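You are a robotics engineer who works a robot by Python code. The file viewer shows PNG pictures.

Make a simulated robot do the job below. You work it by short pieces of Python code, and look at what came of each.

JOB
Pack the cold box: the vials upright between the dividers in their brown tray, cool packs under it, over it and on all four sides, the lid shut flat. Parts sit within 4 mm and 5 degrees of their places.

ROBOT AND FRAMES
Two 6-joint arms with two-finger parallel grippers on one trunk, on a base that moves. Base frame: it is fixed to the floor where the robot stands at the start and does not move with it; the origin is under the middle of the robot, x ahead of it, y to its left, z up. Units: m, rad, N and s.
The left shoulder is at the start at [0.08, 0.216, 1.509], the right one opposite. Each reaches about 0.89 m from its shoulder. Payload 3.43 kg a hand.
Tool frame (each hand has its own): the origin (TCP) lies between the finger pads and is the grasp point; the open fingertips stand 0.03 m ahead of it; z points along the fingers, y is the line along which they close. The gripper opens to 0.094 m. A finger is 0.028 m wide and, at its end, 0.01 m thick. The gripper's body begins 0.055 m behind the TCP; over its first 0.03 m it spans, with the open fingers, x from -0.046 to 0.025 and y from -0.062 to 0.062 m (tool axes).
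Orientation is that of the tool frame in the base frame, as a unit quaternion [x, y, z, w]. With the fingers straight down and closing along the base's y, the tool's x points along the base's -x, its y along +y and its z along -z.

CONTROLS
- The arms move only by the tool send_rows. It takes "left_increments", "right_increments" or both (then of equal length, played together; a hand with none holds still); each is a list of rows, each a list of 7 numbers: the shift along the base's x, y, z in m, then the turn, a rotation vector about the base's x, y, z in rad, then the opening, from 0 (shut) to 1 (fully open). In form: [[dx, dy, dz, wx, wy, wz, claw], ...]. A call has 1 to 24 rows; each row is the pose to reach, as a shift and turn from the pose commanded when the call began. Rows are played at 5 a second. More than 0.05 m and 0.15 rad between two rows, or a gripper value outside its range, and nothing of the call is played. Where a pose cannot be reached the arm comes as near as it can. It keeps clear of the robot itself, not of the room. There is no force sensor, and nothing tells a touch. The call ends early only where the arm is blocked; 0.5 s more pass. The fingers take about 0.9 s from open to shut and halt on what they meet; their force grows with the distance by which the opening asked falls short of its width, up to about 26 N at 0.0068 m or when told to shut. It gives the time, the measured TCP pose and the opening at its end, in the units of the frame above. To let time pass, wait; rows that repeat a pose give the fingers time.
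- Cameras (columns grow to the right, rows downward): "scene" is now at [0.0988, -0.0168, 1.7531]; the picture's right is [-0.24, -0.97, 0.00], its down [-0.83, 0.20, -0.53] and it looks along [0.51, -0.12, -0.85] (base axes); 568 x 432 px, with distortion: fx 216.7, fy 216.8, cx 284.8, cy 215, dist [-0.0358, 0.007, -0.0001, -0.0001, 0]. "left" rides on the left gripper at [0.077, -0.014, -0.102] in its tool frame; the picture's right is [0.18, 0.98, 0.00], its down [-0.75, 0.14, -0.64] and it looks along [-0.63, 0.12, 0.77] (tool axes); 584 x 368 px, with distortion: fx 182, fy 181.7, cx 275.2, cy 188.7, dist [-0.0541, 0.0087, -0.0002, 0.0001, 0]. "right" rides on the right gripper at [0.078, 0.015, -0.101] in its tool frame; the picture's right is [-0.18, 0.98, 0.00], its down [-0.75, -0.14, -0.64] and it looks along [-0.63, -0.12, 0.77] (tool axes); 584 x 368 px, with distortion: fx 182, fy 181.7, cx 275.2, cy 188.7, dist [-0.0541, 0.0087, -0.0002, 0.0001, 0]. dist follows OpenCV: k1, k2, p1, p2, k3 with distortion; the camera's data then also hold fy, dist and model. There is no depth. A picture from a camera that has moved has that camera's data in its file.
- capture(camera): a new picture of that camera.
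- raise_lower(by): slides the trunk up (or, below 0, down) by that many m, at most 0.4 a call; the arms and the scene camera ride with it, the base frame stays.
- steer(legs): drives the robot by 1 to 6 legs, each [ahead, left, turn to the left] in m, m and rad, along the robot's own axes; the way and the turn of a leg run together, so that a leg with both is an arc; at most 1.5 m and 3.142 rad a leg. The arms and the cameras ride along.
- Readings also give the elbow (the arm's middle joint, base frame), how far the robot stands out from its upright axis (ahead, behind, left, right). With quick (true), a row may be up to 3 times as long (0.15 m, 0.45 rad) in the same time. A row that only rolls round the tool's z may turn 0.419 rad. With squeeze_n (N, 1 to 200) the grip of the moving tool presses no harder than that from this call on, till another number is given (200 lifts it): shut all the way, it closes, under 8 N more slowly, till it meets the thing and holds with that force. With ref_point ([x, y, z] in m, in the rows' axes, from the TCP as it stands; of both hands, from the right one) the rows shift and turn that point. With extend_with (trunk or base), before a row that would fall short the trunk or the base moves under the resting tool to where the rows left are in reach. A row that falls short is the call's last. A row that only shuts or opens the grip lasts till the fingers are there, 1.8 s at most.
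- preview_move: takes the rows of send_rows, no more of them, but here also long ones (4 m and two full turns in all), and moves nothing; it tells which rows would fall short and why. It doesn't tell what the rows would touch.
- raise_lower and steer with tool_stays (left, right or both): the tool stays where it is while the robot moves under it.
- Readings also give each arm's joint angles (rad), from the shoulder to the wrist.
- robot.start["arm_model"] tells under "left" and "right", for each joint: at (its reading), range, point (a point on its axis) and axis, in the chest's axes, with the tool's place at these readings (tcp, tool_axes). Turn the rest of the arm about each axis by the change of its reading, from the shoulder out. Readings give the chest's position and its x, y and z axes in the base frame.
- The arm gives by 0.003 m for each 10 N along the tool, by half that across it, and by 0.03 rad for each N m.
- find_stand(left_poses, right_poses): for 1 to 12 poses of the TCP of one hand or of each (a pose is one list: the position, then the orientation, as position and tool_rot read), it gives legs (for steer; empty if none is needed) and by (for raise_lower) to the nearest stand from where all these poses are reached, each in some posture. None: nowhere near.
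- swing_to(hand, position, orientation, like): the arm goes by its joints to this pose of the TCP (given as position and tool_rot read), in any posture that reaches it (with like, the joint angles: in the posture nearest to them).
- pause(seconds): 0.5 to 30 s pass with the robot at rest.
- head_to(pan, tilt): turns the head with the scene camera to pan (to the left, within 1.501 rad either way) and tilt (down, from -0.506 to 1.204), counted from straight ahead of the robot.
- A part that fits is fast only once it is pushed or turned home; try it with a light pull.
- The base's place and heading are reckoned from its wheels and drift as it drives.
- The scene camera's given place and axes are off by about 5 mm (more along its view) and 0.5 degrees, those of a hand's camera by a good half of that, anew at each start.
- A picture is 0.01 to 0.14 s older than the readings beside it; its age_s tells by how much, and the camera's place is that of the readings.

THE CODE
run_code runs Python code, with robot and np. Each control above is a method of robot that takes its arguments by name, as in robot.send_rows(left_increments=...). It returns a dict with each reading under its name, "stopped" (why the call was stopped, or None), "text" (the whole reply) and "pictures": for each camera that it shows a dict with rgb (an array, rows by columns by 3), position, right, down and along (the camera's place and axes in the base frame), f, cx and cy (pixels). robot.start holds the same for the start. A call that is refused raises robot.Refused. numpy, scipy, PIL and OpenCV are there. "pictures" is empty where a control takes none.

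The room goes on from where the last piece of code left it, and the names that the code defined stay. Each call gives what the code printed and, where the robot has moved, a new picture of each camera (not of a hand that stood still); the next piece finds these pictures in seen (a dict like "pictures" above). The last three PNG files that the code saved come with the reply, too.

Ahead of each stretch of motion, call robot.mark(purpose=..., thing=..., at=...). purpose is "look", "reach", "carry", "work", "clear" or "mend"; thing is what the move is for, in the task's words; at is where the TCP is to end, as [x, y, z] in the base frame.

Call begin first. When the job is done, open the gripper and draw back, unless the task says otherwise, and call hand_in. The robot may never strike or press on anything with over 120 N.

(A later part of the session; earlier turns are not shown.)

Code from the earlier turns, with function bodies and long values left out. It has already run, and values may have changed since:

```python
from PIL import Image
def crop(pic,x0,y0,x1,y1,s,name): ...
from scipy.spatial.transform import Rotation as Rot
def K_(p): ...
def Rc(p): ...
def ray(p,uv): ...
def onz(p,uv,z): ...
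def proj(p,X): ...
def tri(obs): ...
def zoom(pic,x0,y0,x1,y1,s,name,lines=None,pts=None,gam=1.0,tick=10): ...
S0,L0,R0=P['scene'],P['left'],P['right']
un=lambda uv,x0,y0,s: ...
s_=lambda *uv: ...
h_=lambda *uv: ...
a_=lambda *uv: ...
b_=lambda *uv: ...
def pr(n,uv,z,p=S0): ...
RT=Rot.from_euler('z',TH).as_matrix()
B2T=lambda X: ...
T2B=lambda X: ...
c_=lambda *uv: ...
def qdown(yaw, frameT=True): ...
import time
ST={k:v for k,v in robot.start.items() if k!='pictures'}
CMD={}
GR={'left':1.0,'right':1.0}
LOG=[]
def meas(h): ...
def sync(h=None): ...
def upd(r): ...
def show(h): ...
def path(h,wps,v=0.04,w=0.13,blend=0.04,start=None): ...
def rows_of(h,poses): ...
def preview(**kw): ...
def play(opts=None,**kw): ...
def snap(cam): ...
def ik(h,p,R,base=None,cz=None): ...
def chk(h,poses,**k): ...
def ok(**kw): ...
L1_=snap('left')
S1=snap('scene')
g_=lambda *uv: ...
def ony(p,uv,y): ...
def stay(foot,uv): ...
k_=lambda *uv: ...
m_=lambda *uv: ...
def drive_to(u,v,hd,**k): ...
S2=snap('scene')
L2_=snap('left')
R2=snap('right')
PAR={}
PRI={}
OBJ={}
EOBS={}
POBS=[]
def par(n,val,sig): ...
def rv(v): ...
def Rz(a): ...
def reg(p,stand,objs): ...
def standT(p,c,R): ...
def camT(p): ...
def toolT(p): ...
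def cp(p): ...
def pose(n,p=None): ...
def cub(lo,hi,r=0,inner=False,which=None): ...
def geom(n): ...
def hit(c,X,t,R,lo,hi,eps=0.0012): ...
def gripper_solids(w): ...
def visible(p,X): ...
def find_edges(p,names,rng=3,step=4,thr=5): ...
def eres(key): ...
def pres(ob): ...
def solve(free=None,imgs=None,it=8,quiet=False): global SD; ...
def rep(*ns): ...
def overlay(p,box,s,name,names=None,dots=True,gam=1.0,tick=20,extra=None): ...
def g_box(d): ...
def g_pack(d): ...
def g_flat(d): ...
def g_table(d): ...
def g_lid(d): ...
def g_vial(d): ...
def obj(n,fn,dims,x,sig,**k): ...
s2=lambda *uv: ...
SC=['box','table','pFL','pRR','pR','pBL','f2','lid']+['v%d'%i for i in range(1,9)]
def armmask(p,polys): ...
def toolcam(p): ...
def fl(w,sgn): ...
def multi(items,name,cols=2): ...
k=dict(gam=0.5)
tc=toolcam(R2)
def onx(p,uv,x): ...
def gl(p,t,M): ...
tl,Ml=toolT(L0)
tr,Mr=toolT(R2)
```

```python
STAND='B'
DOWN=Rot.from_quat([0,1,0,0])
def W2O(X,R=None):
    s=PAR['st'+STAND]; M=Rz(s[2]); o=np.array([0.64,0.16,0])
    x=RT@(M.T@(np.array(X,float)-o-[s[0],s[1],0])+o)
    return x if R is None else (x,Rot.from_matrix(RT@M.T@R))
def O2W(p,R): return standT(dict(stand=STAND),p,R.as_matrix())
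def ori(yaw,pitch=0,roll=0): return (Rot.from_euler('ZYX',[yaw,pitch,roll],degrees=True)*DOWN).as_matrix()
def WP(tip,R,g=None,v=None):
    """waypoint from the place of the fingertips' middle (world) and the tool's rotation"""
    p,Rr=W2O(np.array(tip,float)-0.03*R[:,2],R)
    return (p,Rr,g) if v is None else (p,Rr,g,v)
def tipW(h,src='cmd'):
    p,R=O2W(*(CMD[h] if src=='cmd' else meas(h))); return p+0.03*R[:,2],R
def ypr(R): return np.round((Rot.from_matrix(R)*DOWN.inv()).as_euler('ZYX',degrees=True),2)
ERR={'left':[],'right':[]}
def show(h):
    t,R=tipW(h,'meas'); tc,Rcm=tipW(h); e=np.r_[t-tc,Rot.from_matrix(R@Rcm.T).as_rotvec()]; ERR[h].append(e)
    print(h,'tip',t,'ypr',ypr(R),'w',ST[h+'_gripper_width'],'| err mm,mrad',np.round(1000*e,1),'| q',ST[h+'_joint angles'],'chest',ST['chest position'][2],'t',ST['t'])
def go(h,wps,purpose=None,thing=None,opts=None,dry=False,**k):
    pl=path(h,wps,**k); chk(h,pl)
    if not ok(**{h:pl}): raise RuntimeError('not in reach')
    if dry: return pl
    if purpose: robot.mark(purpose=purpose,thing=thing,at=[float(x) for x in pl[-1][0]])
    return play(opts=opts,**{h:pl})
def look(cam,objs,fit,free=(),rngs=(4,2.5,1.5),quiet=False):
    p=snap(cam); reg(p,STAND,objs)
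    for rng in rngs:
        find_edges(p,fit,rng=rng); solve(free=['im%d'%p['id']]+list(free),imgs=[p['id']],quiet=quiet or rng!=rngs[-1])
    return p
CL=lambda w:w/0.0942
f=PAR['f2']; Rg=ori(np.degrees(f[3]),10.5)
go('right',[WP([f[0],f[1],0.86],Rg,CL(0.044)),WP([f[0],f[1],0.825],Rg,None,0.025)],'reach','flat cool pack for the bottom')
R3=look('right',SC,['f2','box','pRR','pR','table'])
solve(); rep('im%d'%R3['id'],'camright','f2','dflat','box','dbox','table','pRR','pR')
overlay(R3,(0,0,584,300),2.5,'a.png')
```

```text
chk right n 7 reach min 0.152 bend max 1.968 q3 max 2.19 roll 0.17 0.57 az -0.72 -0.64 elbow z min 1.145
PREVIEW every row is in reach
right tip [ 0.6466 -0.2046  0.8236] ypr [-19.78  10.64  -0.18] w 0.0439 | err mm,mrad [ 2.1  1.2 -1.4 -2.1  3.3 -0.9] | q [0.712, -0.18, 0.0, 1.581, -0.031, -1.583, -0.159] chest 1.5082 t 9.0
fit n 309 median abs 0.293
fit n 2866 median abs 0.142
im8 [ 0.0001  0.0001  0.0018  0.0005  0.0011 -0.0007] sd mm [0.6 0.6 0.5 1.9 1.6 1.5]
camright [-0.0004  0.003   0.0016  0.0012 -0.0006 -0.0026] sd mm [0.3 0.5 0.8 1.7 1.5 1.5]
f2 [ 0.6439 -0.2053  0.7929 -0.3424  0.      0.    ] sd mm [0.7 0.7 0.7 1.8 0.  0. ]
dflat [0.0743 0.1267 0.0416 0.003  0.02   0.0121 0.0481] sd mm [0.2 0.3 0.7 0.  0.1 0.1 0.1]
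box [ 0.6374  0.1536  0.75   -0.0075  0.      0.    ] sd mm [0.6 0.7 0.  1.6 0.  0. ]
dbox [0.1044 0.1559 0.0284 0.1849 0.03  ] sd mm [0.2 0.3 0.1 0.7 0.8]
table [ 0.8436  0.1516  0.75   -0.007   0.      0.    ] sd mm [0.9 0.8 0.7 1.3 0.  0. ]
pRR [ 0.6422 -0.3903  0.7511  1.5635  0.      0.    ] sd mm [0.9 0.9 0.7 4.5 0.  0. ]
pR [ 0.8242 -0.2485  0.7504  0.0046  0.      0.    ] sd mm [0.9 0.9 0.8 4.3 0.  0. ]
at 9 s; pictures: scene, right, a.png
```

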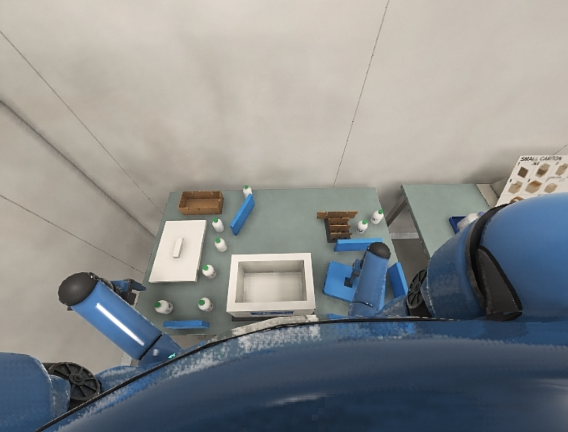

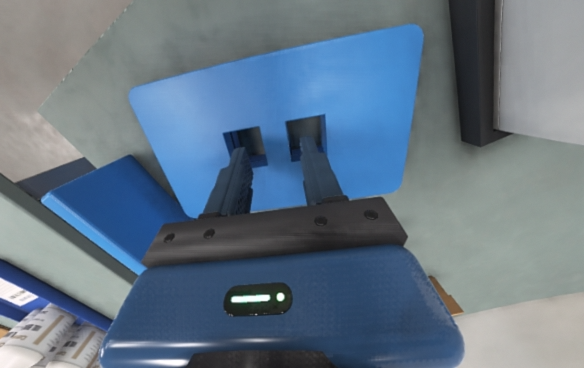

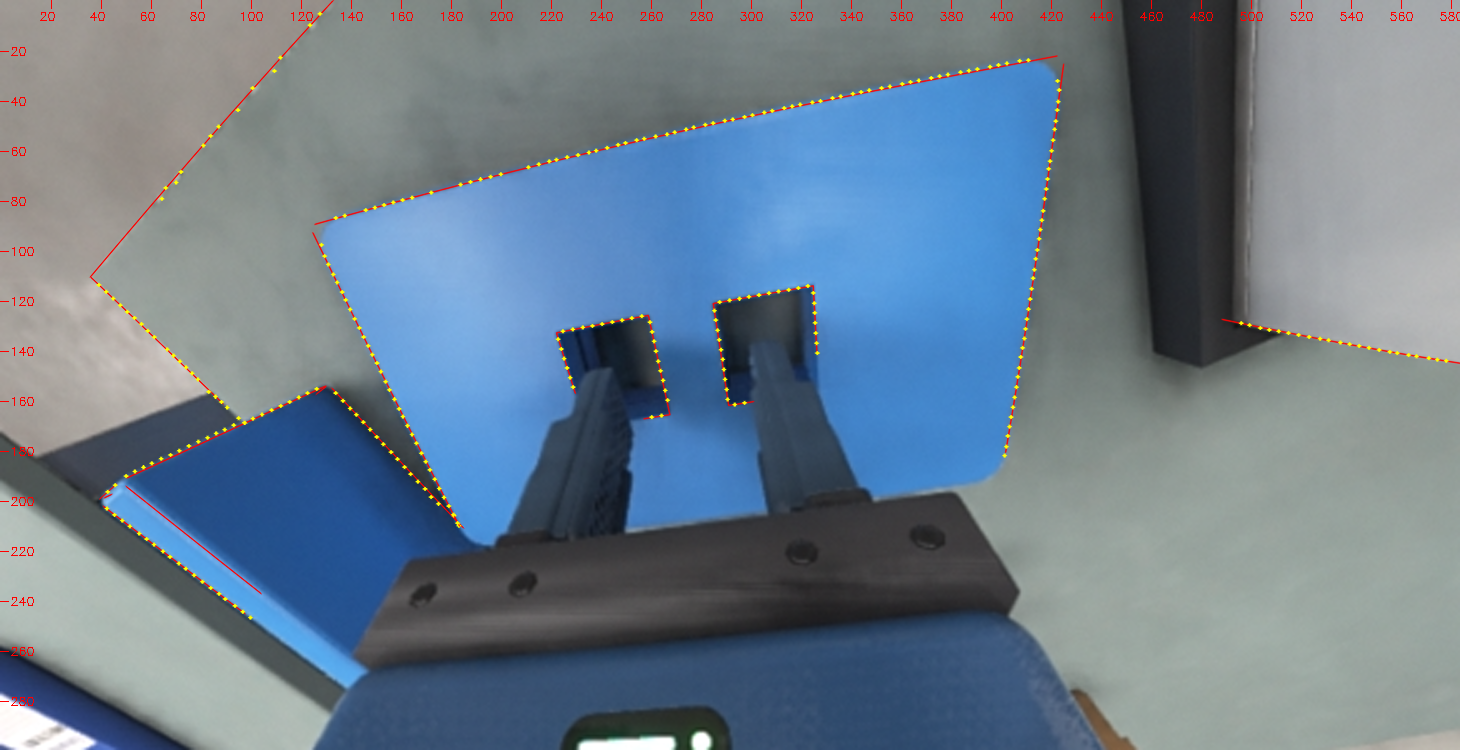

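```python
def g_flat(d):
    a,b,h,r,hw,y0,y1=d
    E=[]
    for A,B,_,n1,n2 in cub([-a,-b,-h],[a,b,0],which=['top']):
        e=(B-A)/np.linalg.norm(B-A); E.append((A+0.008*e,B-0.008*e,0,n1,n2))
    E+=cub([-hw,y0,-h],[hw,y1,0],which=['top'])+cub([-hw,-y1,-h],[hw,-y0,0],which=['top'])
    return E,[([-a,-b,-h],[a,b,0])]
OBJ['f2']['fn']=g_flat; par('dflat',[0.074,0.126,0.02,0,0.02,0.012,0.048],[.003,.003,0,0,.002,.002,.002])
IM=[L0,R0,L1_,S1,S2,L2_,R2,R3]
for _ in range(2):
    for p in IM: find_edges(p,['f2'],rng=2)
    solve()
rep('im%d'%R3['id'],'camright','f2','dflat','dbox')
def fix(h,p):
    t,M=toolT(p); old=tipW(h); CMD[h]=W2O(t,M); new=tipW(h); print('fix',h,np.round(1000*(new[0]-old[0]),1),np.round(ypr(new[1])-ypr(old[1]),2))
fix('right',R3)
f=PAR['f2']; Rg=ori(np.degrees(f[3]),10.5)
go('right',[WP([f[0],f[1],f[2]+0.012],Rg,None,0.02),WP([f[0],f[1],f[2]-0.0135],Rg,None,0.015)],'reach','flat cool pack for the bottom')
def grip(h,g,n=1,opts=None):
    p,R=CMD[h]; return play(opts=opts,**{h:[(p,R,g)]*n})
grip('right',0)
go('right',[WP([f[0],f[1],f[2]+0.04],Rg,None,0.025)],'carry','flat cool pack for the bottom')
def hold(n,src,dims,fn,t,M,tW,RW,sig):
    """object at world pose (t,M), hand at tip tW, rotation RW: make an instance that rides with the hand"""
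    c=tW-0.03*RW[:,2]; obj(n,fn,dims,np.r_[RW.T@(t-c),0,0,0],sig,hand=True,R0=RW.T@M)
t,M=pose('f2'); hold('f2h','f2','dflat',g_flat,t,M,np.array([f[0],f[1],f[2]-0.0135]),Rg,[.003]*3+[.03]*3)
SC.remove('f2')
R4=look('right',SC+['f2h'],['f2h','box','pRR'],free=['f2h'])
rep('f2h'); t,M=pose('f2h',R4); print(t,np.degrees(Rot.from_matrix(M).as_euler('ZYX')))
overlay(R4,(0,0,584,300),2.5,'a.png')
```

```text
fit n 2856 median abs 0.126
fit n 2855 median abs 0.126
im8 [ 0.      0.0002  0.0017  0.0006  0.0012 -0.0006] sd mm [0.6 0.6 0.5 1.9 1.6 1.5]
camright [-0.0004  0.0029  0.0015  0.0009 -0.0006 -0.0027] sd mm [0.3 0.5 0.8 1.7 1.5 1.5]
f2 [ 0.644  -0.2054  0.7921 -0.3411  0.      0.    ] sd mm [0.7 0.7 0.7 1.7 0.  0. ]
dflat [0.0741 0.126  0.02   0.     0.02   0.0121 0.0482] sd mm [0.2 0.3 0.  0.  0.1 0.1 0.1]
dbox [0.1045 0.1559 0.0284 0.1847 0.0297] sd mm [0.2 0.3 0.1 0.7 0.8]
fix right [ 3.   0.9 -2.8] [-0.01  0.16 -0.13]
chk right n 4 reach min 0.112 bend max 1.545 q3 max 1.53 roll 0.17 0.17 az -0.72 -0.72 elbow z min 1.144
PREVIEW every row is in reach
right tip [ 0.6442 -0.2052  0.7803] ypr [-19.78  10.53  -0.14] w 0.0439 | err mm,mrad [ 0.2  0.2  1.7 -2.1  1.3 -3.6] | q [0.714, -0.141, 0.0, 1.4, -0.033, -1.438, -0.157] chest 1.5082 t 10.0
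right tip [ 0.6441 -0.2047  0.7799] ypr [-19.62  10.2   -0.01] w 0.0241 | err mm,mrad [ 0.2  0.8  1.3 -1.9 -4.9 -1.2] | q [0.716, -0.147, 0.0, 1.405, -0.03, -1.435, -0.159] chest 1.5082 t 11.0
chk right n 4 reach min 0.122 bend max 1.608 q3 max 1.61 roll 0.17 0.17 az -0.72 -0.72 elbow z min 1.144
PREVIEW every row is in reach
right tip [ 0.6424 -0.2041  0.8362] ypr [-19.61  10.09   0.03] w 0.0241 | err mm,mrad [-1.6  1.3  4.1 -2.  -6.9 -1.3] | q [0.716, -0.208, 0.0, 1.649, -0.03, -1.613, -0.166] chest 1.5077 t 12.3
fit n 277 median abs 0.129
f2h [ 0.0029 -0.0015  0.0163  0.0005  0.0032 -0.0028] sd mm [0.1 0.1 0.1 1.  1.1 3.2]
[ 0.6425 -0.205   0.8485] [-19.7507  -0.5897   0.0086]
at 12 s; pictures: scene, right, a.png
```

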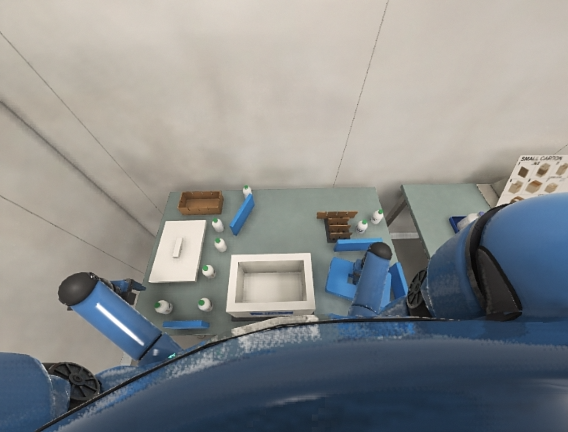

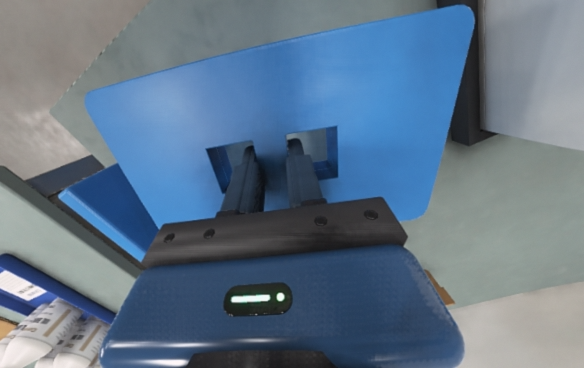

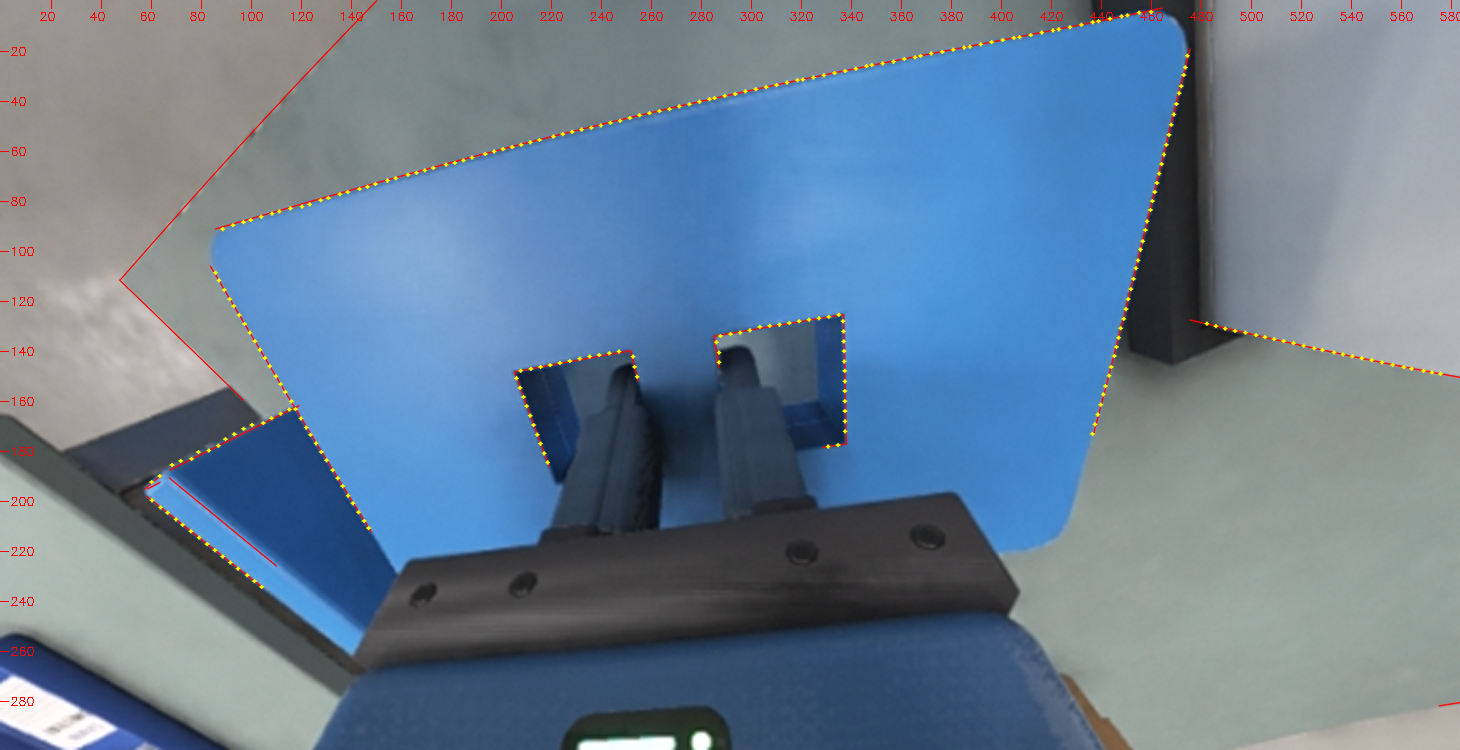

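```python
show('right')
def OW(n,t,yaw,pitch=0,roll=0,g=None,v=None):
    """waypoint that puts held object n at world position t with the given yaw/pitch/roll (degrees)"""
    x=PAR[n]; Ro=Rz(x[3])@rv([x[4],x[5],0])@OBJ[n]['R0']; M=Rot.from_euler('ZYX',[yaw,pitch,roll],degrees=True).as_matrix()
    R=M@Ro.T; c=np.array(t,float)-R@x[:3]; return WP(c+0.03*R[:,2],R,g,v)
def BX(u,v,z):
    b=PAR['box']; return np.r_[b[:2],0]+Rz(b[3])@np.array([u,v,z])
def BY(): return np.degrees(PAR['box'][3])
def inbox(n,p=None):
    t,M=pose(n,p); b=PAR['box']; x=Rz(-b[3])@(t-np.r_[b[:2],0]); a=np.degrees(Rot.from_matrix(Rz(-b[3])@M).as_euler('ZYX'))
    print(n,'in box',x,'ypr',np.round(a,2)); return x,a
fix('right',R4)
go('right',[OW('f2h',[0.644,-0.2,0.93],-17),OW('f2h',[0.642,-0.165,0.982],-12),OW('f2h',BX(0,-0.05,0.982),BY()),OW('f2h',BX(0,0,0.968),BY(),v=0.025)],'carry','flat cool pack for the bottom')
R5=look('right',SC+['f2h'],['f2h','box','table','pBL','lid'],free=['f2h']); show('right')
S3=look('scene',SC,['table','lid','pFL','pRR','pR','pBL'])
solve(); rep('im%d'%R5['id'],'camright','f2h','dflat','box','dbox'); inbox('f2h',R5)
overlay(R5,(0,0,584,368),2.5,'a.png')
```

```text
right tip [ 0.6424 -0.2041  0.8362] ypr [-19.61  10.09   0.03] w 0.0241 | err mm,mrad [-1.6  1.3  4.1 -2.  -6.9 -1.3] | q [0.716, -0.208, 0.0, 1.649, -0.03, -1.613, -0.166] chest 1.5077 t 12.3
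fix right [-0.5  1.7  2.4] [-0.18 -0.43  0.2 ]
chk right n 14 reach min 0.182 bend max 2.028 q3 max 2.14 roll -0.83 0.19 az -0.71 0.57 elbow z min 1.143
PREVIEW every row is in reach
right tip [ 0.6387 -0.1562  0.9632] ypr [-11.57  10.8   -0.06] w 0.0241 | err mm,mrad [   0.8 -311.7    9.3   -4.     2.9 -194.1] | q [0.531, -0.283, 0.0, 2.11, -0.024, -2.012, -0.127] chest 1.5081 t 14.6
fit n 400 median abs 0.134
right tip [ 0.6387 -0.1562  0.9632] ypr [-11.57  10.8   -0.06] w 0.0241 | err mm,mrad [   0.8 -311.7    9.3   -4.     2.9 -194.1] | q [0.531, -0.283, 0.0, 2.11, -0.024, -2.012, -0.127] chest 1.5081 t 14.6
fit n 260 median abs 0.22
fit n 3792 median abs 0.141
im10 [ 0.0006  0.0001 -0.0004 -0.0003 -0.0013 -0.0003] sd mm [0.6 0.5 0.5 1.5 1.3 1.3]
camright [-0.0004  0.0027  0.0019  0.0004 -0.0007 -0.0022] sd mm [0.3 0.4 0.7 1.4 1.3 1.4]
f2h [ 0.0026 -0.0017  0.0176  0.0044  0.0003 -0.0233] sd mm [0.4 0.2 0.6 1.7 1.6 3.4]
dflat [0.0741 0.1259 0.02   0.     0.02   0.0122 0.0483] sd mm [0.2 0.2 0.  0.  0.1 0.1 0.1]
box [ 0.6373  0.1536  0.75   -0.0071  0.      0.    ] sd mm [0.6 0.6 0.  1.5 0.  0. ]
dbox [0.1044 0.156  0.0284 0.1845 0.0295] sd mm [0.2 0.3 0.1 0.6 0.7]
f2h in box [ 0.0032 -0.311   0.9762] ypr [-11.42  -1.04  -0.2 ]
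at 15 s; pictures: scene, right, a.png
```

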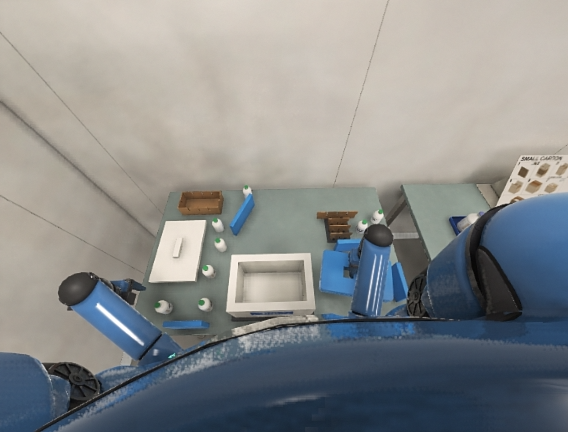

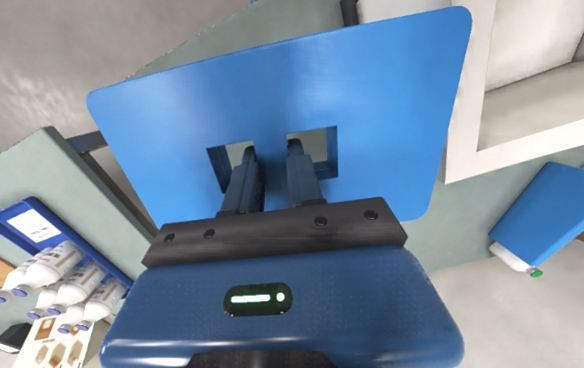

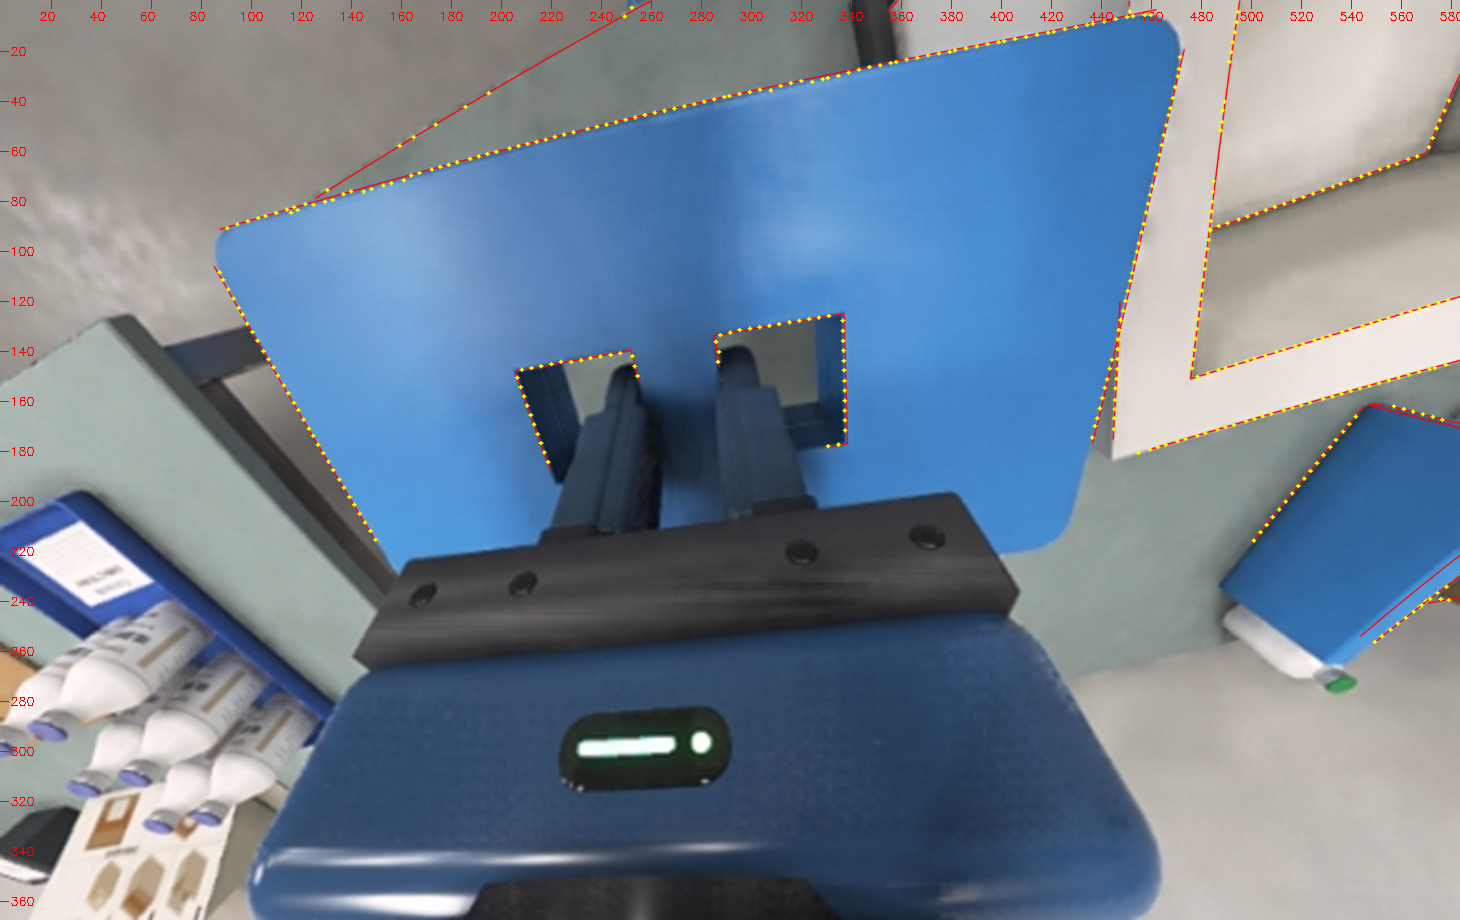

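```python
def freeze(n,upto):
    """older pictures keep their own copy of a thing that may have moved since"""
    m='%s@%d'%(n,upto); OBJ[m]=dict(OBJ[n]); PAR[m]=PAR[n].copy(); PRI[m]=(PRI[n][0].copy(),PRI[n][1].copy())
    for p in LOG[:upto]:
        if n in p.get('objs',[]):
            p['objs']=[m if o==n else o for o in p['objs']]
            if (p['id'],n) in EOBS: EOBS[(p['id'],m)]=EOBS.pop((p['id'],n))
    for i,o in enumerate(POBS):
        if o[1]==n and o[0]<upto: POBS[i]=(o[0],m)+o[2:]
    PRI[n]=(PAR[n].copy(),PRI[n][1])
freeze('f2h',R5['id'])
def look(cam,objs,fit,free=(),rngs=(4,2.5,1.5),quiet=False,moved=()):
    p=snap(cam)
    for n in set(moved)|{n for n in free if n in OBJ and OBJ[n].get('hand')}: freeze(n,p['id'])
    reg(p,STAND,objs)
    for rng in rngs:
        find_edges(p,fit,rng=rng); solve(free=['im%d'%p['id']]+list(free),imgs=[p['id']],quiet=quiet or rng!=rngs[-1])
    return p
def play(opts=None,**kw):
    n=max(len(v) for v in kw.values()); kw={h:po+[po[-1]]*(n-len(po)) for h,po in kw.items()}
    k=int(np.ceil(n/24)); m=int(np.ceil(n/k))
    for i in range(0,n,m):
        a={h+'_increments':rows_of(h,po[i:i+m]) for h,po in kw.items()}
        r=upd(robot.send_rows(**a,**(opts or {})))
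        bad=bool(r['stopped']) or 'short' in r['text']
        for h,po in kw.items():
            e=po[i:i+m][-1]; CMD[h]=(e[0],e[1]); GR[h]=e[2]
            if np.linalg.norm(meas(h)[0]-e[0])>0.012: bad=True
        if bad:
            print('STOPPED',r['stopped']); print(r['text'][:900])
            for h in kw: show(h)
            for h in kw: sync(h)
            raise RuntimeError('stopped')
    for h in kw: show(h)
    return r
def go(h,wps,purpose=None,thing=None,opts=None,dry=False,**k):
    pl=path(h,wps,**k); chk(h,pl); I=[ik(h,p,R) for p,R,g in pl[1:] or pl]
    if not ok(**{h:pl}) or max(i['bend'] for i in I)>1.995 or min(i['reach'] for i in I)<0.004:
        print([ (i['bend'],i['reach']) for i in I]); raise RuntimeError('not in reach')
    if dry: return pl
    if purpose: robot.mark(purpose=purpose,thing=thing,at=[float(x) for x in pl[-1][0]])
    return play(opts=opts,**{h:pl})
_ik=ik
def ik(*a,**k): return {k_:(float(v) if np.ndim(v)==0 else v) for k_,v in _ik(*a,**k).items()}
solve(free=['f2h','f2h@%d'%R5['id'],'im%d'%R5['id'],'im%d'%R4['id']],imgs=[R4['id'],R5['id']]); rep('f2h','f2h@%d'%R5['id'])
fix('right',R5)
go('right',[OW('f2h',[0.640,-0.11,0.975],-7,-3.5),OW('f2h',BX(0,-0.05,0.975),BY(),-3),OW('f2h',BX(0,0,0.966),BY(),-1,v=0.025)],'carry','flat cool pack for the bottom')
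R6=look('right',SC+['f2h'],['f2h','box','table','pBL','lid'],free=['f2h'])
rep('im%d'%R6['id'],'f2h'); inbox('f2h',R6)
overlay(R6,(0,0,584,368),2.5,'a.png')
```

```text
fit n 677 median abs 0.126
f2h [ 0.0025 -0.0019  0.018   0.0054 -0.0017 -0.0194] sd mm [0.1 0.1 0.1 1.  1.1 3.2]
f2h@10 [ 0.0028 -0.0015  0.0166  0.001   0.0031 -0.0029] sd mm [0.1 0.1 0.1 1.  1.1 3.2]
fix right [   0.9 -311.3    9.7] [-11.2    0.13  -0.33]
chk right n 10 reach min 0.217 bend max 1.99 q3 max 2.15 roll -0.82 0.08 az -0.44 0.58 elbow z min 1.144
PREVIEW every row is in reach
right tip [0.6409 0.1564 0.9482] ypr [ 0.03 10.41  0.39] w 0.024 | err mm,mrad [ 3.4  0.9 -5.6  7.4 -3.6  0.8] | q [-0.578, -0.04, 0.0, 1.84, 0.141, -1.922, 0.826] chest 1.5085 t 17.8
fit n 565 median abs 0.26
im12 [ 0.0001  0.0011  0.0007 -0.0002  0.0021  0.0018] sd mm [0.2 0.2 0.1 0.7 0.3 0.4]
f2h [ 0.0033 -0.0025  0.0191  0.0008 -0.0013 -0.0092] sd mm [0.1 0.1 0.1 1.1 1.1 3.1]
f2h in box [0.0038 0.0005 0.9594] ypr [ 0.27 -0.65  0.6 ]
at 18 s; pictures: scene, right, a.png
```

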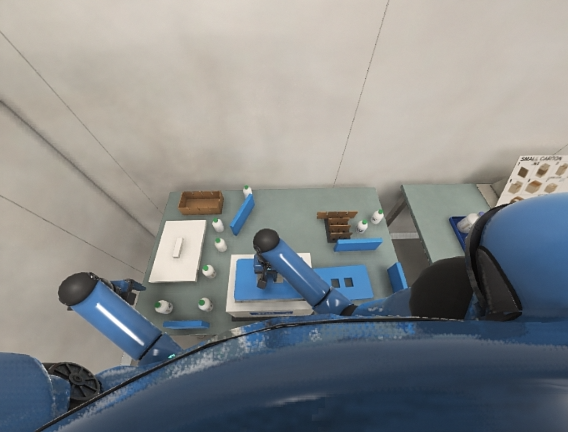

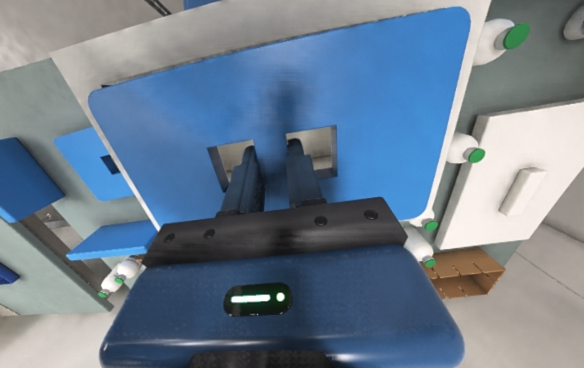

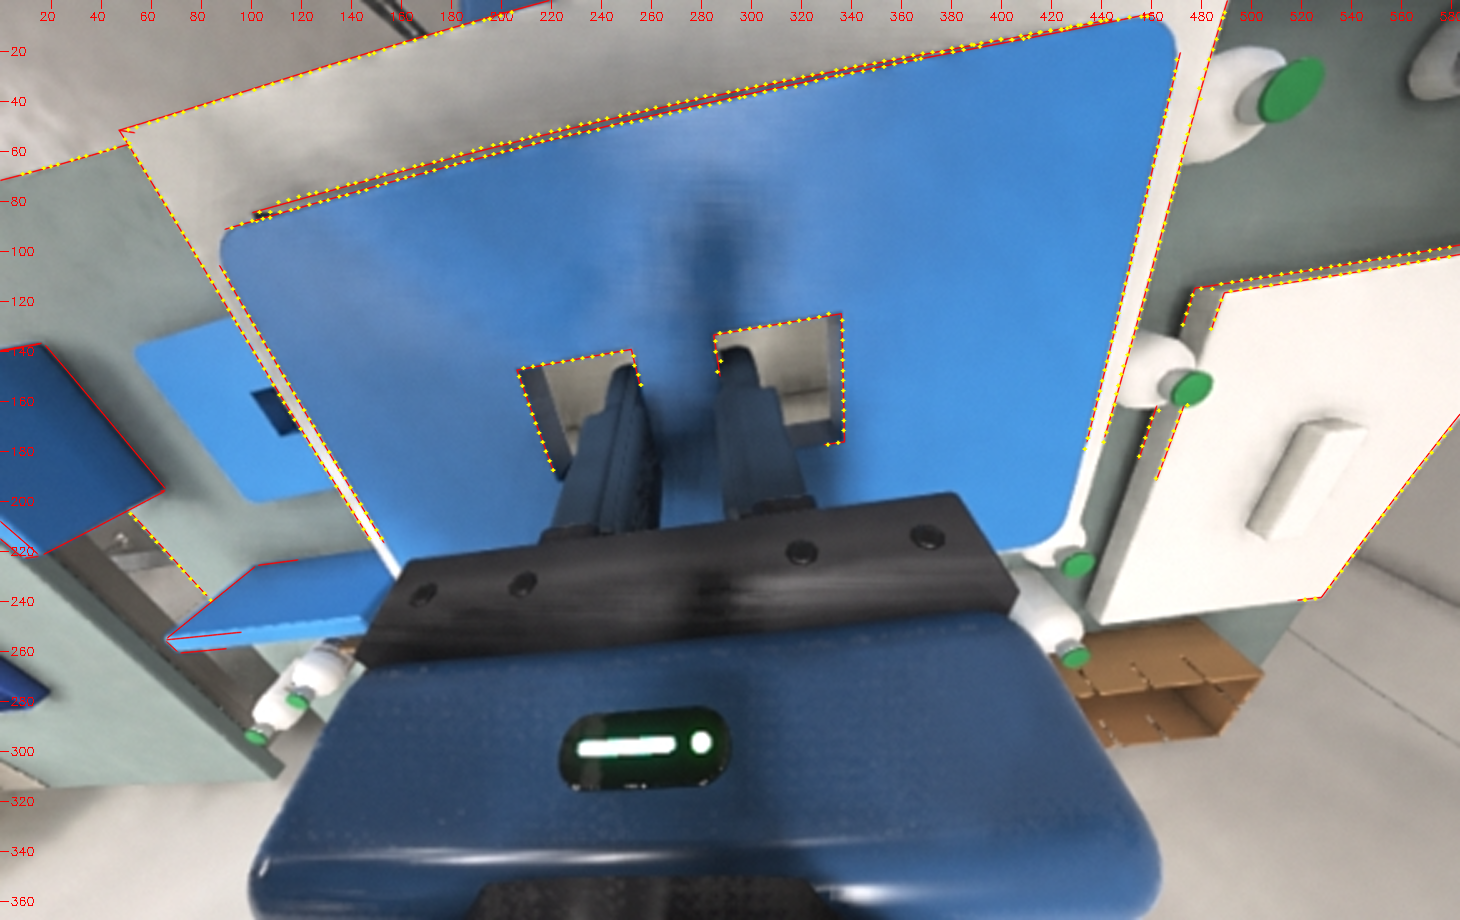

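```python
fix('right',R6)
go('right',[OW('f2h',BX(0,0,0.958),BY(),0,v=0.004)],'carry','flat cool pack for the bottom')
R7=look('right',SC+['f2h'],['f2h','box'],free=['f2h'],rngs=(3,1.5))
rep('im%d'%R7['id'],'f2h'); inbox('f2h',R7)
overlay(R7,(30,0,520,240),3,'a.png',dots=False)
```

```text
fix right [ 4.8  1.1 -5.6] [ 0.12 -0.24  0.58]
chk right n 1 reach min 0.21 bend max 1.923 q3 max 1.83 roll -0.82 -0.82 az 0.57 0.57 elbow z min 1.145
PREVIEW every row is in reach
right tip [0.6375 0.1579 0.9486] ypr [-0.19 11.19 -0.57] w 0.024 | err mm,mrad [-0.9  1.8  1.9 -8.7  2.9  4.6] | q [-0.588, -0.038, 0.0, 1.831, 0.141, -1.932, 0.84] chest 1.5085 t 18.4
fit n 365 median abs 0.1
im13 [-0.0002 -0.0005  0.0011  0.0003 -0.0001 -0.001 ] sd mm [0.6 0.3 0.2 1.7 1.6 1.6]
f2h [ 0.0034 -0.0028  0.0201  0.001  -0.004  -0.0081] sd mm [0.1 0.1 0.1 1.  1.1 3.1]
f2h in box [-0.0011  0.0013  0.9577] ypr [ 0.27  0.25 -0.38]
at 18 s; pictures: scene, right, a.png
```

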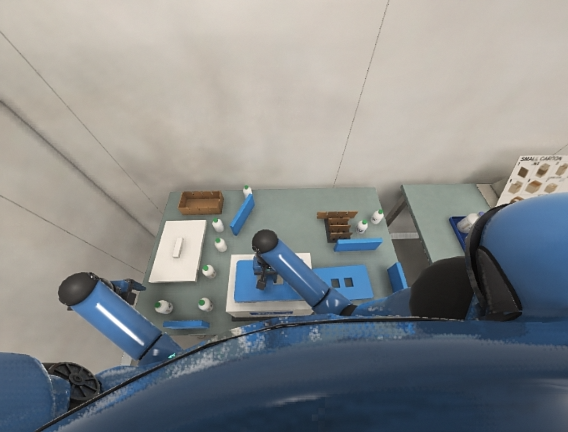

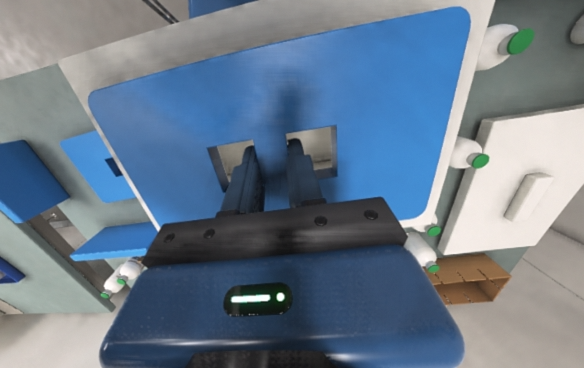

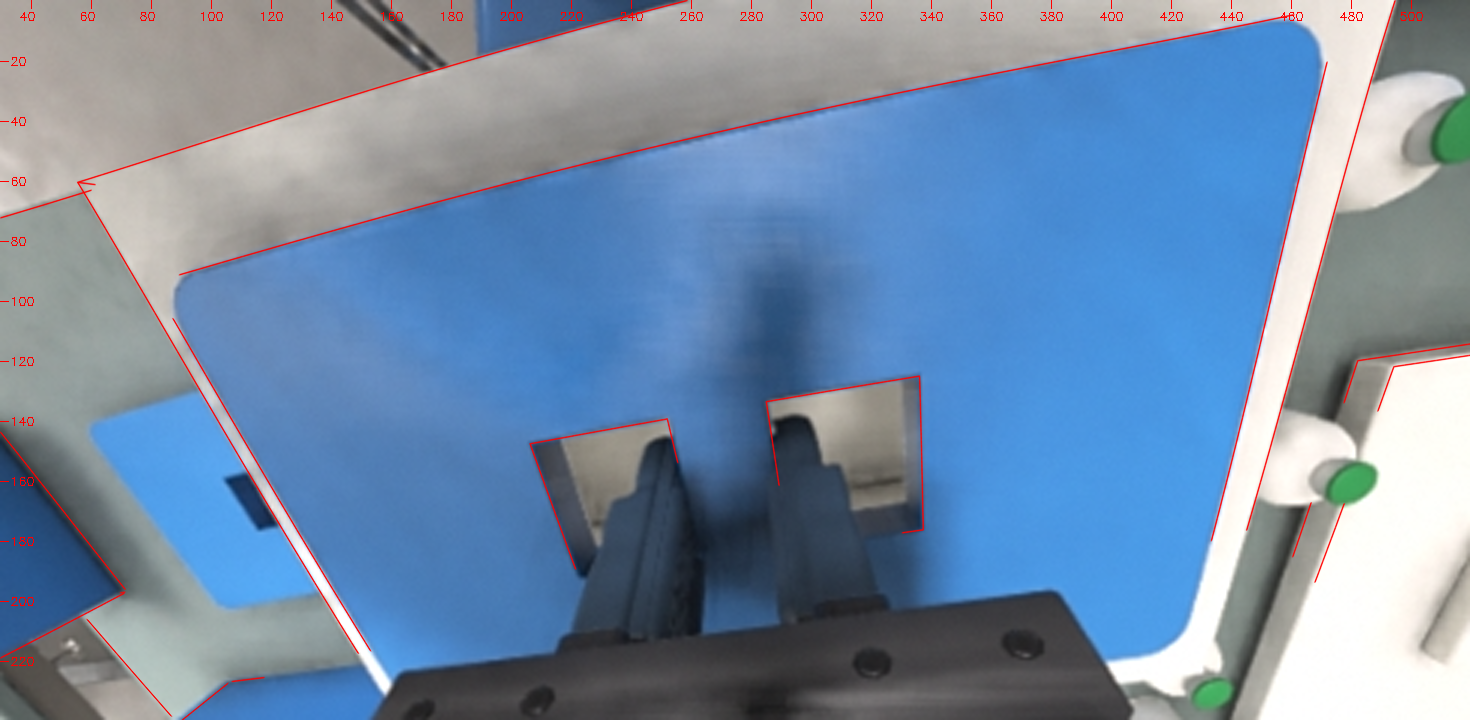

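```python
fix('right',R7)
go('right',[OW('f2h',BX(-0.0002,0.0002,0.9565),BY()+0.05,0,-0.1,v=0.0016),OW('f2h',BX(-0.0002,0.0002,0.944),BY()+0.05,0,-0.1,v=0.005)],'carry','flat cool pack for the bottom')
R8=look('right',SC+['f2h'],['f2h','box'],free=['f2h'],rngs=(3,1.5))
rep('im%d'%R8['id'],'f2h'); inbox('f2h',R8)
overlay(R8,(30,0,520,240),3,'a.png',dots=False)
```

```text
fix right [-0.9  1.5  0.7] [ 0.21  0.18 -0.54]
chk right n 5 reach min 0.2 bend max 1.929 q3 max 1.83 roll -0.83 -0.82 az 0.58 0.58 elbow z min 1.145
PREVIEW every row is in reach
right tip [0.6371 0.1549 0.934 ] ypr [-0.67 11.19 -0.62] w 0.024 | err mm,mrad [-1.4 -1.6  0.3 -5.1  4.  -5.2] | q [-0.585, -0.042, 0.0, 1.794, 0.14, -1.892, 0.836] chest 1.5085 t 19.8
fit n 446 median abs 0.2
im14 [-0.0002 -0.      0.0012 -0.0003  0.0008 -0.0017] sd mm [0.6 0.3 0.1 1.7 1.4 1.4]
f2h [ 0.0032 -0.0011  0.0186 -0.0015 -0.0045 -0.0053] sd mm [0.1 0.1 0.1 1.  1.2 3.3]
f2h in box [-0.0005  0.      0.9447] ypr [ 0.    0.38 -0.35]
at 20 s; pictures: scene, right, a.png
```

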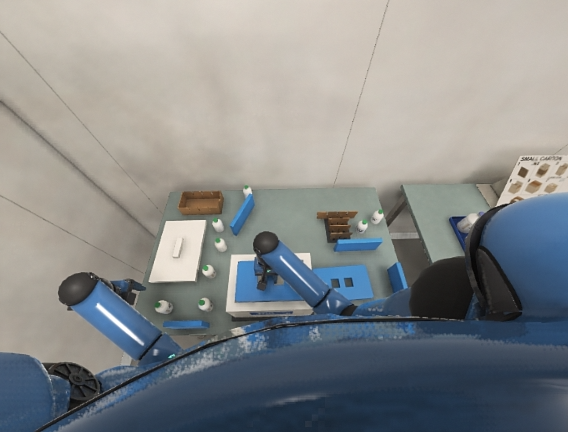

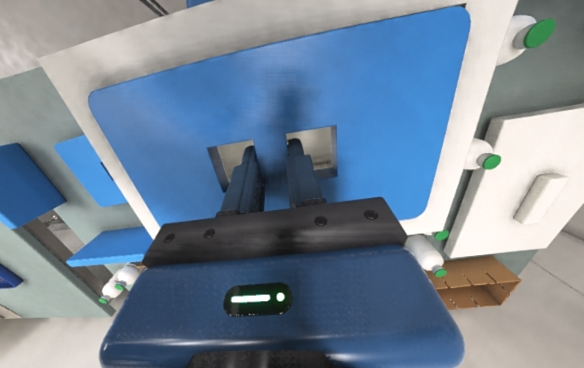

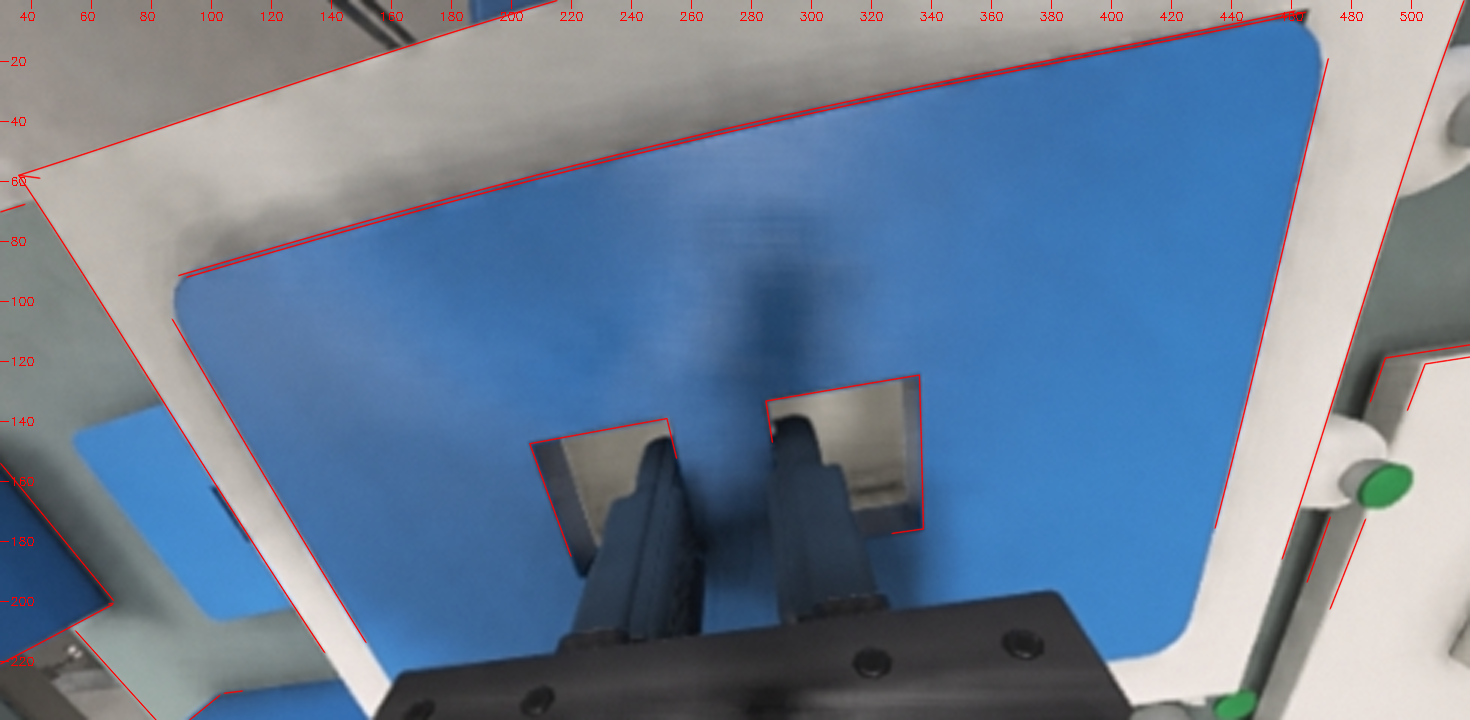

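```python
for p in LOG:
    if p['cam']!='scene':
        M=p['R'].as_matrix(); print(p['id'],p['cam'],(p['position']-p['tcp'])@M,Rot.from_matrix(M.T@Rc(p)).as_rotvec())
multi([(p,(425,0,490,60),7) for p in (R4,R5,R6,R7,R8)],'a.png',3)
```

```text
1 left [ 0.0778 -0.0136 -0.103 ] [-0.58   -0.481   1.3237]
2 right [ 0.0785  0.0143 -0.1016] [-0.5055 -0.609   1.6738]
3 left [ 0.0777 -0.016  -0.1024] [-0.5809 -0.4787  1.3252]
6 left [ 0.0765 -0.0144 -0.101 ] [-0.579  -0.4797  1.324 ]
7 right [ 0.0785  0.0158 -0.1014] [-0.5065 -0.611   1.673 ]
8 right [ 0.0792  0.0137 -0.1016] [-0.5073 -0.6093  1.6755]
9 right [ 0.0784  0.0149 -0.1022] [-0.5036 -0.6111  1.6743]
10 right [ 0.0782  0.0142 -0.1013] [-0.5075 -0.6093  1.6807]
12 right [ 0.0794  0.0139 -0.1018] [-0.5047 -0.6103  1.6752]
13 right [ 0.0794  0.0134 -0.1008] [-0.5067 -0.6087  1.6766]
14 right [ 0.079   0.015  -0.1024] [-0.5067 -0.6081  1.6766]
at 20 s; pictures: a.png
```

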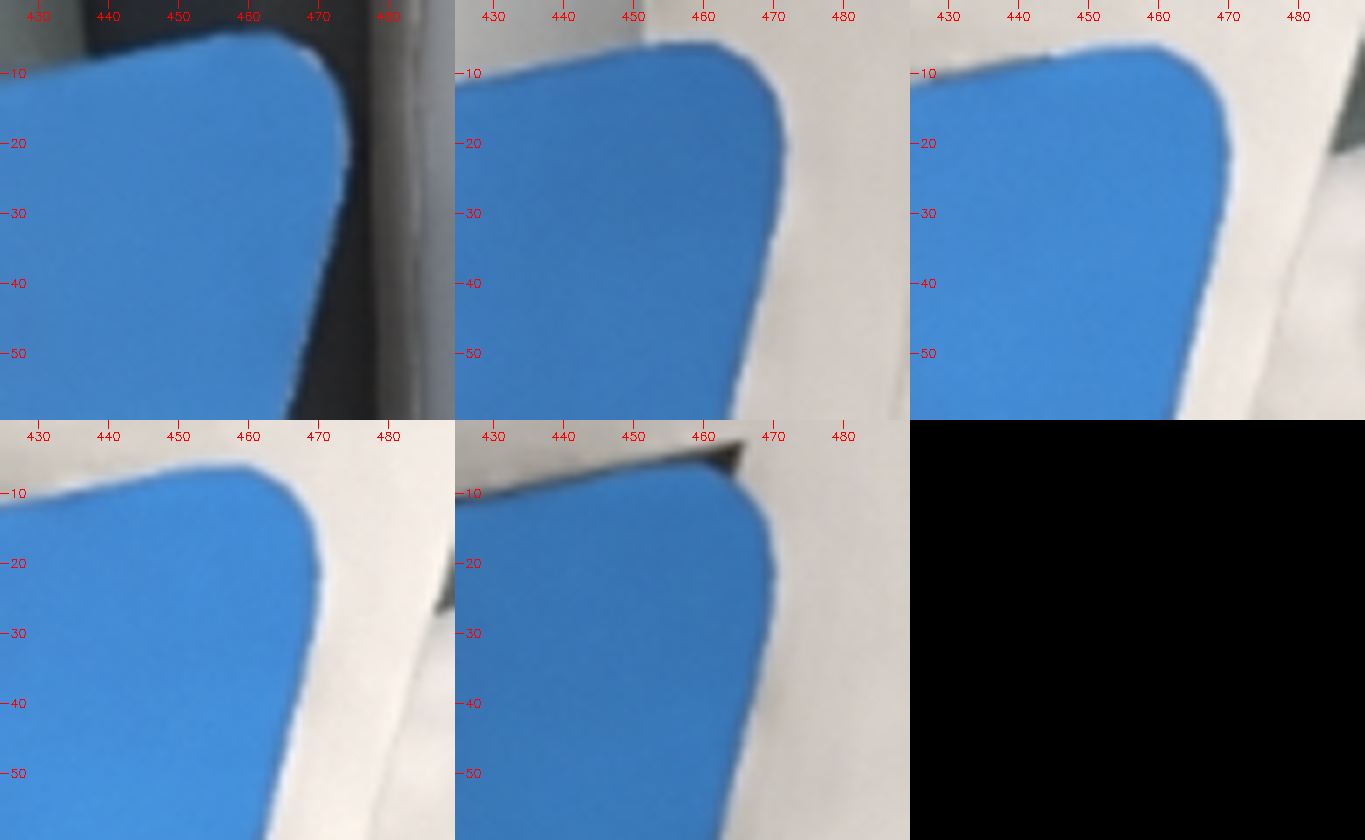

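```python
NOM={}
for h in ('left','right'):
    ps=[p for p in LOG if p['cam']==h]
    for p in ps: p['tcp_r'],p['R_r']=p['tcp'],p['R']
    NOM[h]=(np.mean([(p['position']-p['tcp'])@p['R'].as_matrix() for p in ps],0),Rot.from_matrix([p['R'].as_matrix().T@Rc(p) for p in ps]).mean().as_matrix())
def settool(p):
    t,M=NOM[p['cam']]; R=Rc(p)@M.T; p['R']=Rot.from_matrix(R); p['tcp']=p['position']-R@t
for p in LOG:
    if p['cam']!='scene': settool(p)
def snap(cam):
    r=robot.capture(camera=cam); upd(r); p=dict(r['pictures'][cam]); p['cam']=cam
    if cam!='scene': p['tcp_r'],p['R_r']=meas(cam); p['w']=ST[cam+'_gripper_width']; settool(p)
    p['id']=len(LOG); LOG.append(p); return p
t0=time.time(); solve(); print(time.time()-t0)
rep(*['im%d'%p['id'] for p in LOG if 'im%d'%p['id'] in SD]); rep('camleft','camright','camscene','dtip','box','dbox','dflat',*[n for n in PAR if n.startswith('f2h')]); inbox('f2h',R8)
```

```text
fit n 5168 median abs 0.14
5.096195220947266
im1 [ 0.      0.      0.0005  0.0006 -0.0002  0.0018] sd mm [0.7 0.6 0.6 1.7 1.5 1.5]
im2 [-0.0003 -0.0001 -0.0003  0.0017  0.0002 -0.0009] sd mm [0.7 0.7 0.6 1.6 1.3 1.3]
im3 [ 0.0001 -0.0002 -0.0001 -0.001   0.0001 -0.0012] sd mm [0.8 0.8 0.7 1.6 1.5 1.6]
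im4 [ 0.0002 -0.     -0.0003  0.      0.0003 -0.0005] sd mm [0.9 0.9 0.8 1.3 1.3 1.5]
im5 [-0.     -0.0001  0.0003  0.     -0.0002 -0.0004] sd mm [0.9 0.9 0.8 1.3 1.3 1.3]
im6 [ 0.0002 -0.0006 -0.0005  0.0018  0.0011 -0.003 ] sd mm [0.7 0.7 0.7 1.7 1.5 1.7]
im7 [-0.0004 -0.0009 -0.001  -0.0014 -0.0013 -0.0003] sd mm [0.5 0.4 0.4 1.3 1.1 1. ]
im8 [-0.0002  0.0001  0.0009  0.0012  0.0002 -0.0014] sd mm [0.5 0.5 0.4 1.6 1.3 1.1]
im9 [ 0.0003 -0.0003  0.0011  0.0004  0.0007  0.0027] sd mm [0.8 0.5 0.6 2.1 1.9 1.6]
im10 [ 0.0005  0.     -0.0008 -0.0004 -0.002  -0.0002] sd mm [0.5 0.5 0.5 1.4 1.1 1.2]
im11 [-0.0001  0.0002  0.0001 -0.0003  0.0001  0.0009] sd mm [0.9 0.9 0.8 1.3 1.3 1.3]
im12 [ 0.0002  0.0009  0.0003 -0.      0.0012  0.0017] sd mm [0.5 0.4 0.4 1.2 1.1 1. ]
im13 [-0.0003 -0.0006  0.0007  0.0004 -0.0003 -0.0011] sd mm [0.6 0.5 0.4 1.8 1.7 1.8]
im14 [-0.0004 -0.0003  0.0008 -0.0003  0.001  -0.0023] sd mm [0.6 0.4 0.4 1.8 1.6 1.6]
camleft [-0.0009 -0.0007  0.0024  0.001   0.0001  0.0018] sd mm [0.3 0.4 0.7 1.7 1.6 1.5]
camright [ 0.0008  0.0028  0.0024  0.0006  0.001  -0.0039] sd mm [0.2 0.4 0.6 1.1 1.1 1.2]
camscene [ 0.0011  0.0031  0.0062 -0.0041  0.0046  0.0008] sd mm [1.3 1.4 1.4 1.7 1.6 1.5]
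dtip [0.0133 0.0313 0.0466] sd mm [0.1 0.6 0.2]
box [ 0.6373  0.1549  0.75   -0.0045  0.      0.    ] sd mm [0.5 0.4 0.  1.3 0.  0. ]
dbox [0.1043 0.156  0.0282 0.1842 0.0291] sd mm [0.2 0.2 0.1 0.6 0.6]
dflat [0.074  0.1258 0.02   0.     0.02   0.0121 0.0482] sd mm [0.1 0.2 0.  0.  0.1 0.1 0.1]
f2h [ 0.0023 -0.0006  0.0195 -0.0042 -0.0033 -0.0057] sd mm [0.4 0.2 0.6 1.6 1.6 3.5]
f2h@10 [ 0.0026 -0.0004  0.0175 -0.0008  0.0001 -0.0032] sd mm [0.4 0.2 0.6 1.7 1.6 3.5]
f2h@12 [ 0.0025 -0.0005  0.0179 -0.0012  0.0007 -0.0186] sd mm [0.4 0.2 0.6 1.6 1.6 3.4]
f2h@13 [ 0.0021 -0.0006  0.0195 -0.0016 -0.0028 -0.0094] sd mm [0.4 0.2 0.6 1.7 1.6 3.3]
f2h@14 [ 0.0021 -0.0006  0.0196 -0.0018 -0.0031 -0.008 ] sd mm [0.4 0.2 0.6 1.6 1.6 3.3]
f2h in box [-0.0004 -0.0001  0.9446] ypr [ 0.02  0.39 -0.31]
at 20 s; pictures: none, as the robot has not moved
```

```python
fix('right',R8)
go('right',[OW('f2h',BX(0,0,0.84),BY(),0,0,v=0.025),OW('f2h',BX(0,0,0.816),BY(),0,0,v=0.012)],'carry','flat cool pack for the bottom')
R9=look('right',SC+['f2h'],['f2h','box'],free=['f2h'],rngs=(3,1.5))
rep('im%d'%R9['id'],'f2h'); inbox('f2h',R9)
S4=snap('scene'); reg(S4,'B',SC); tr,Mr=toolT(R9)
overlay(R9,(0,0,584,260),2.5,'a.png',dots=False)
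multi([(cp(S4),(225,240,320,320),7,dict(gam=0.8)),(cp(S4),(225,240,320,320),7,dict(lines=gl(S4,tr,Mr)))],'b.png')
```

```text
fix right [-1.4 -1.2  0.2] [-0.23  0.25 -0.23]
chk right n 8 reach min 0.103 bend max 1.849 q3 max 1.75 roll -0.82 -0.77 az 0.58 0.58 elbow z min 1.145
PREVIEW every row is in reach
right tip [0.6393 0.1571 0.8076] ypr [-0.59 10.58 -0.04] w 0.024 | err mm,mrad [ 1.7  1.7  2.3  3.2 -4.3 -2.1] | q [-0.585, 0.002, 0.0, 1.339, 0.133, -1.47, 0.78] chest 1.5085 t 22.0
fit n 115 median abs 0.155
im15 [-0. -0. -0.  0.  0. -0.] sd mm [0.9 0.9 0.9 2.5 2.5 2.5]
f2h [ 0.0021 -0.0004  0.0197  0.0039 -0.0042 -0.0178] sd mm [0.1 0.1 0.1 1.9 1.7 3.9]
f2h in box [-0.0002  0.0015  0.8165] ypr [-0.53 -0.85  0.13]
at 22 s; pictures: scene, right, a.png, b.png
```

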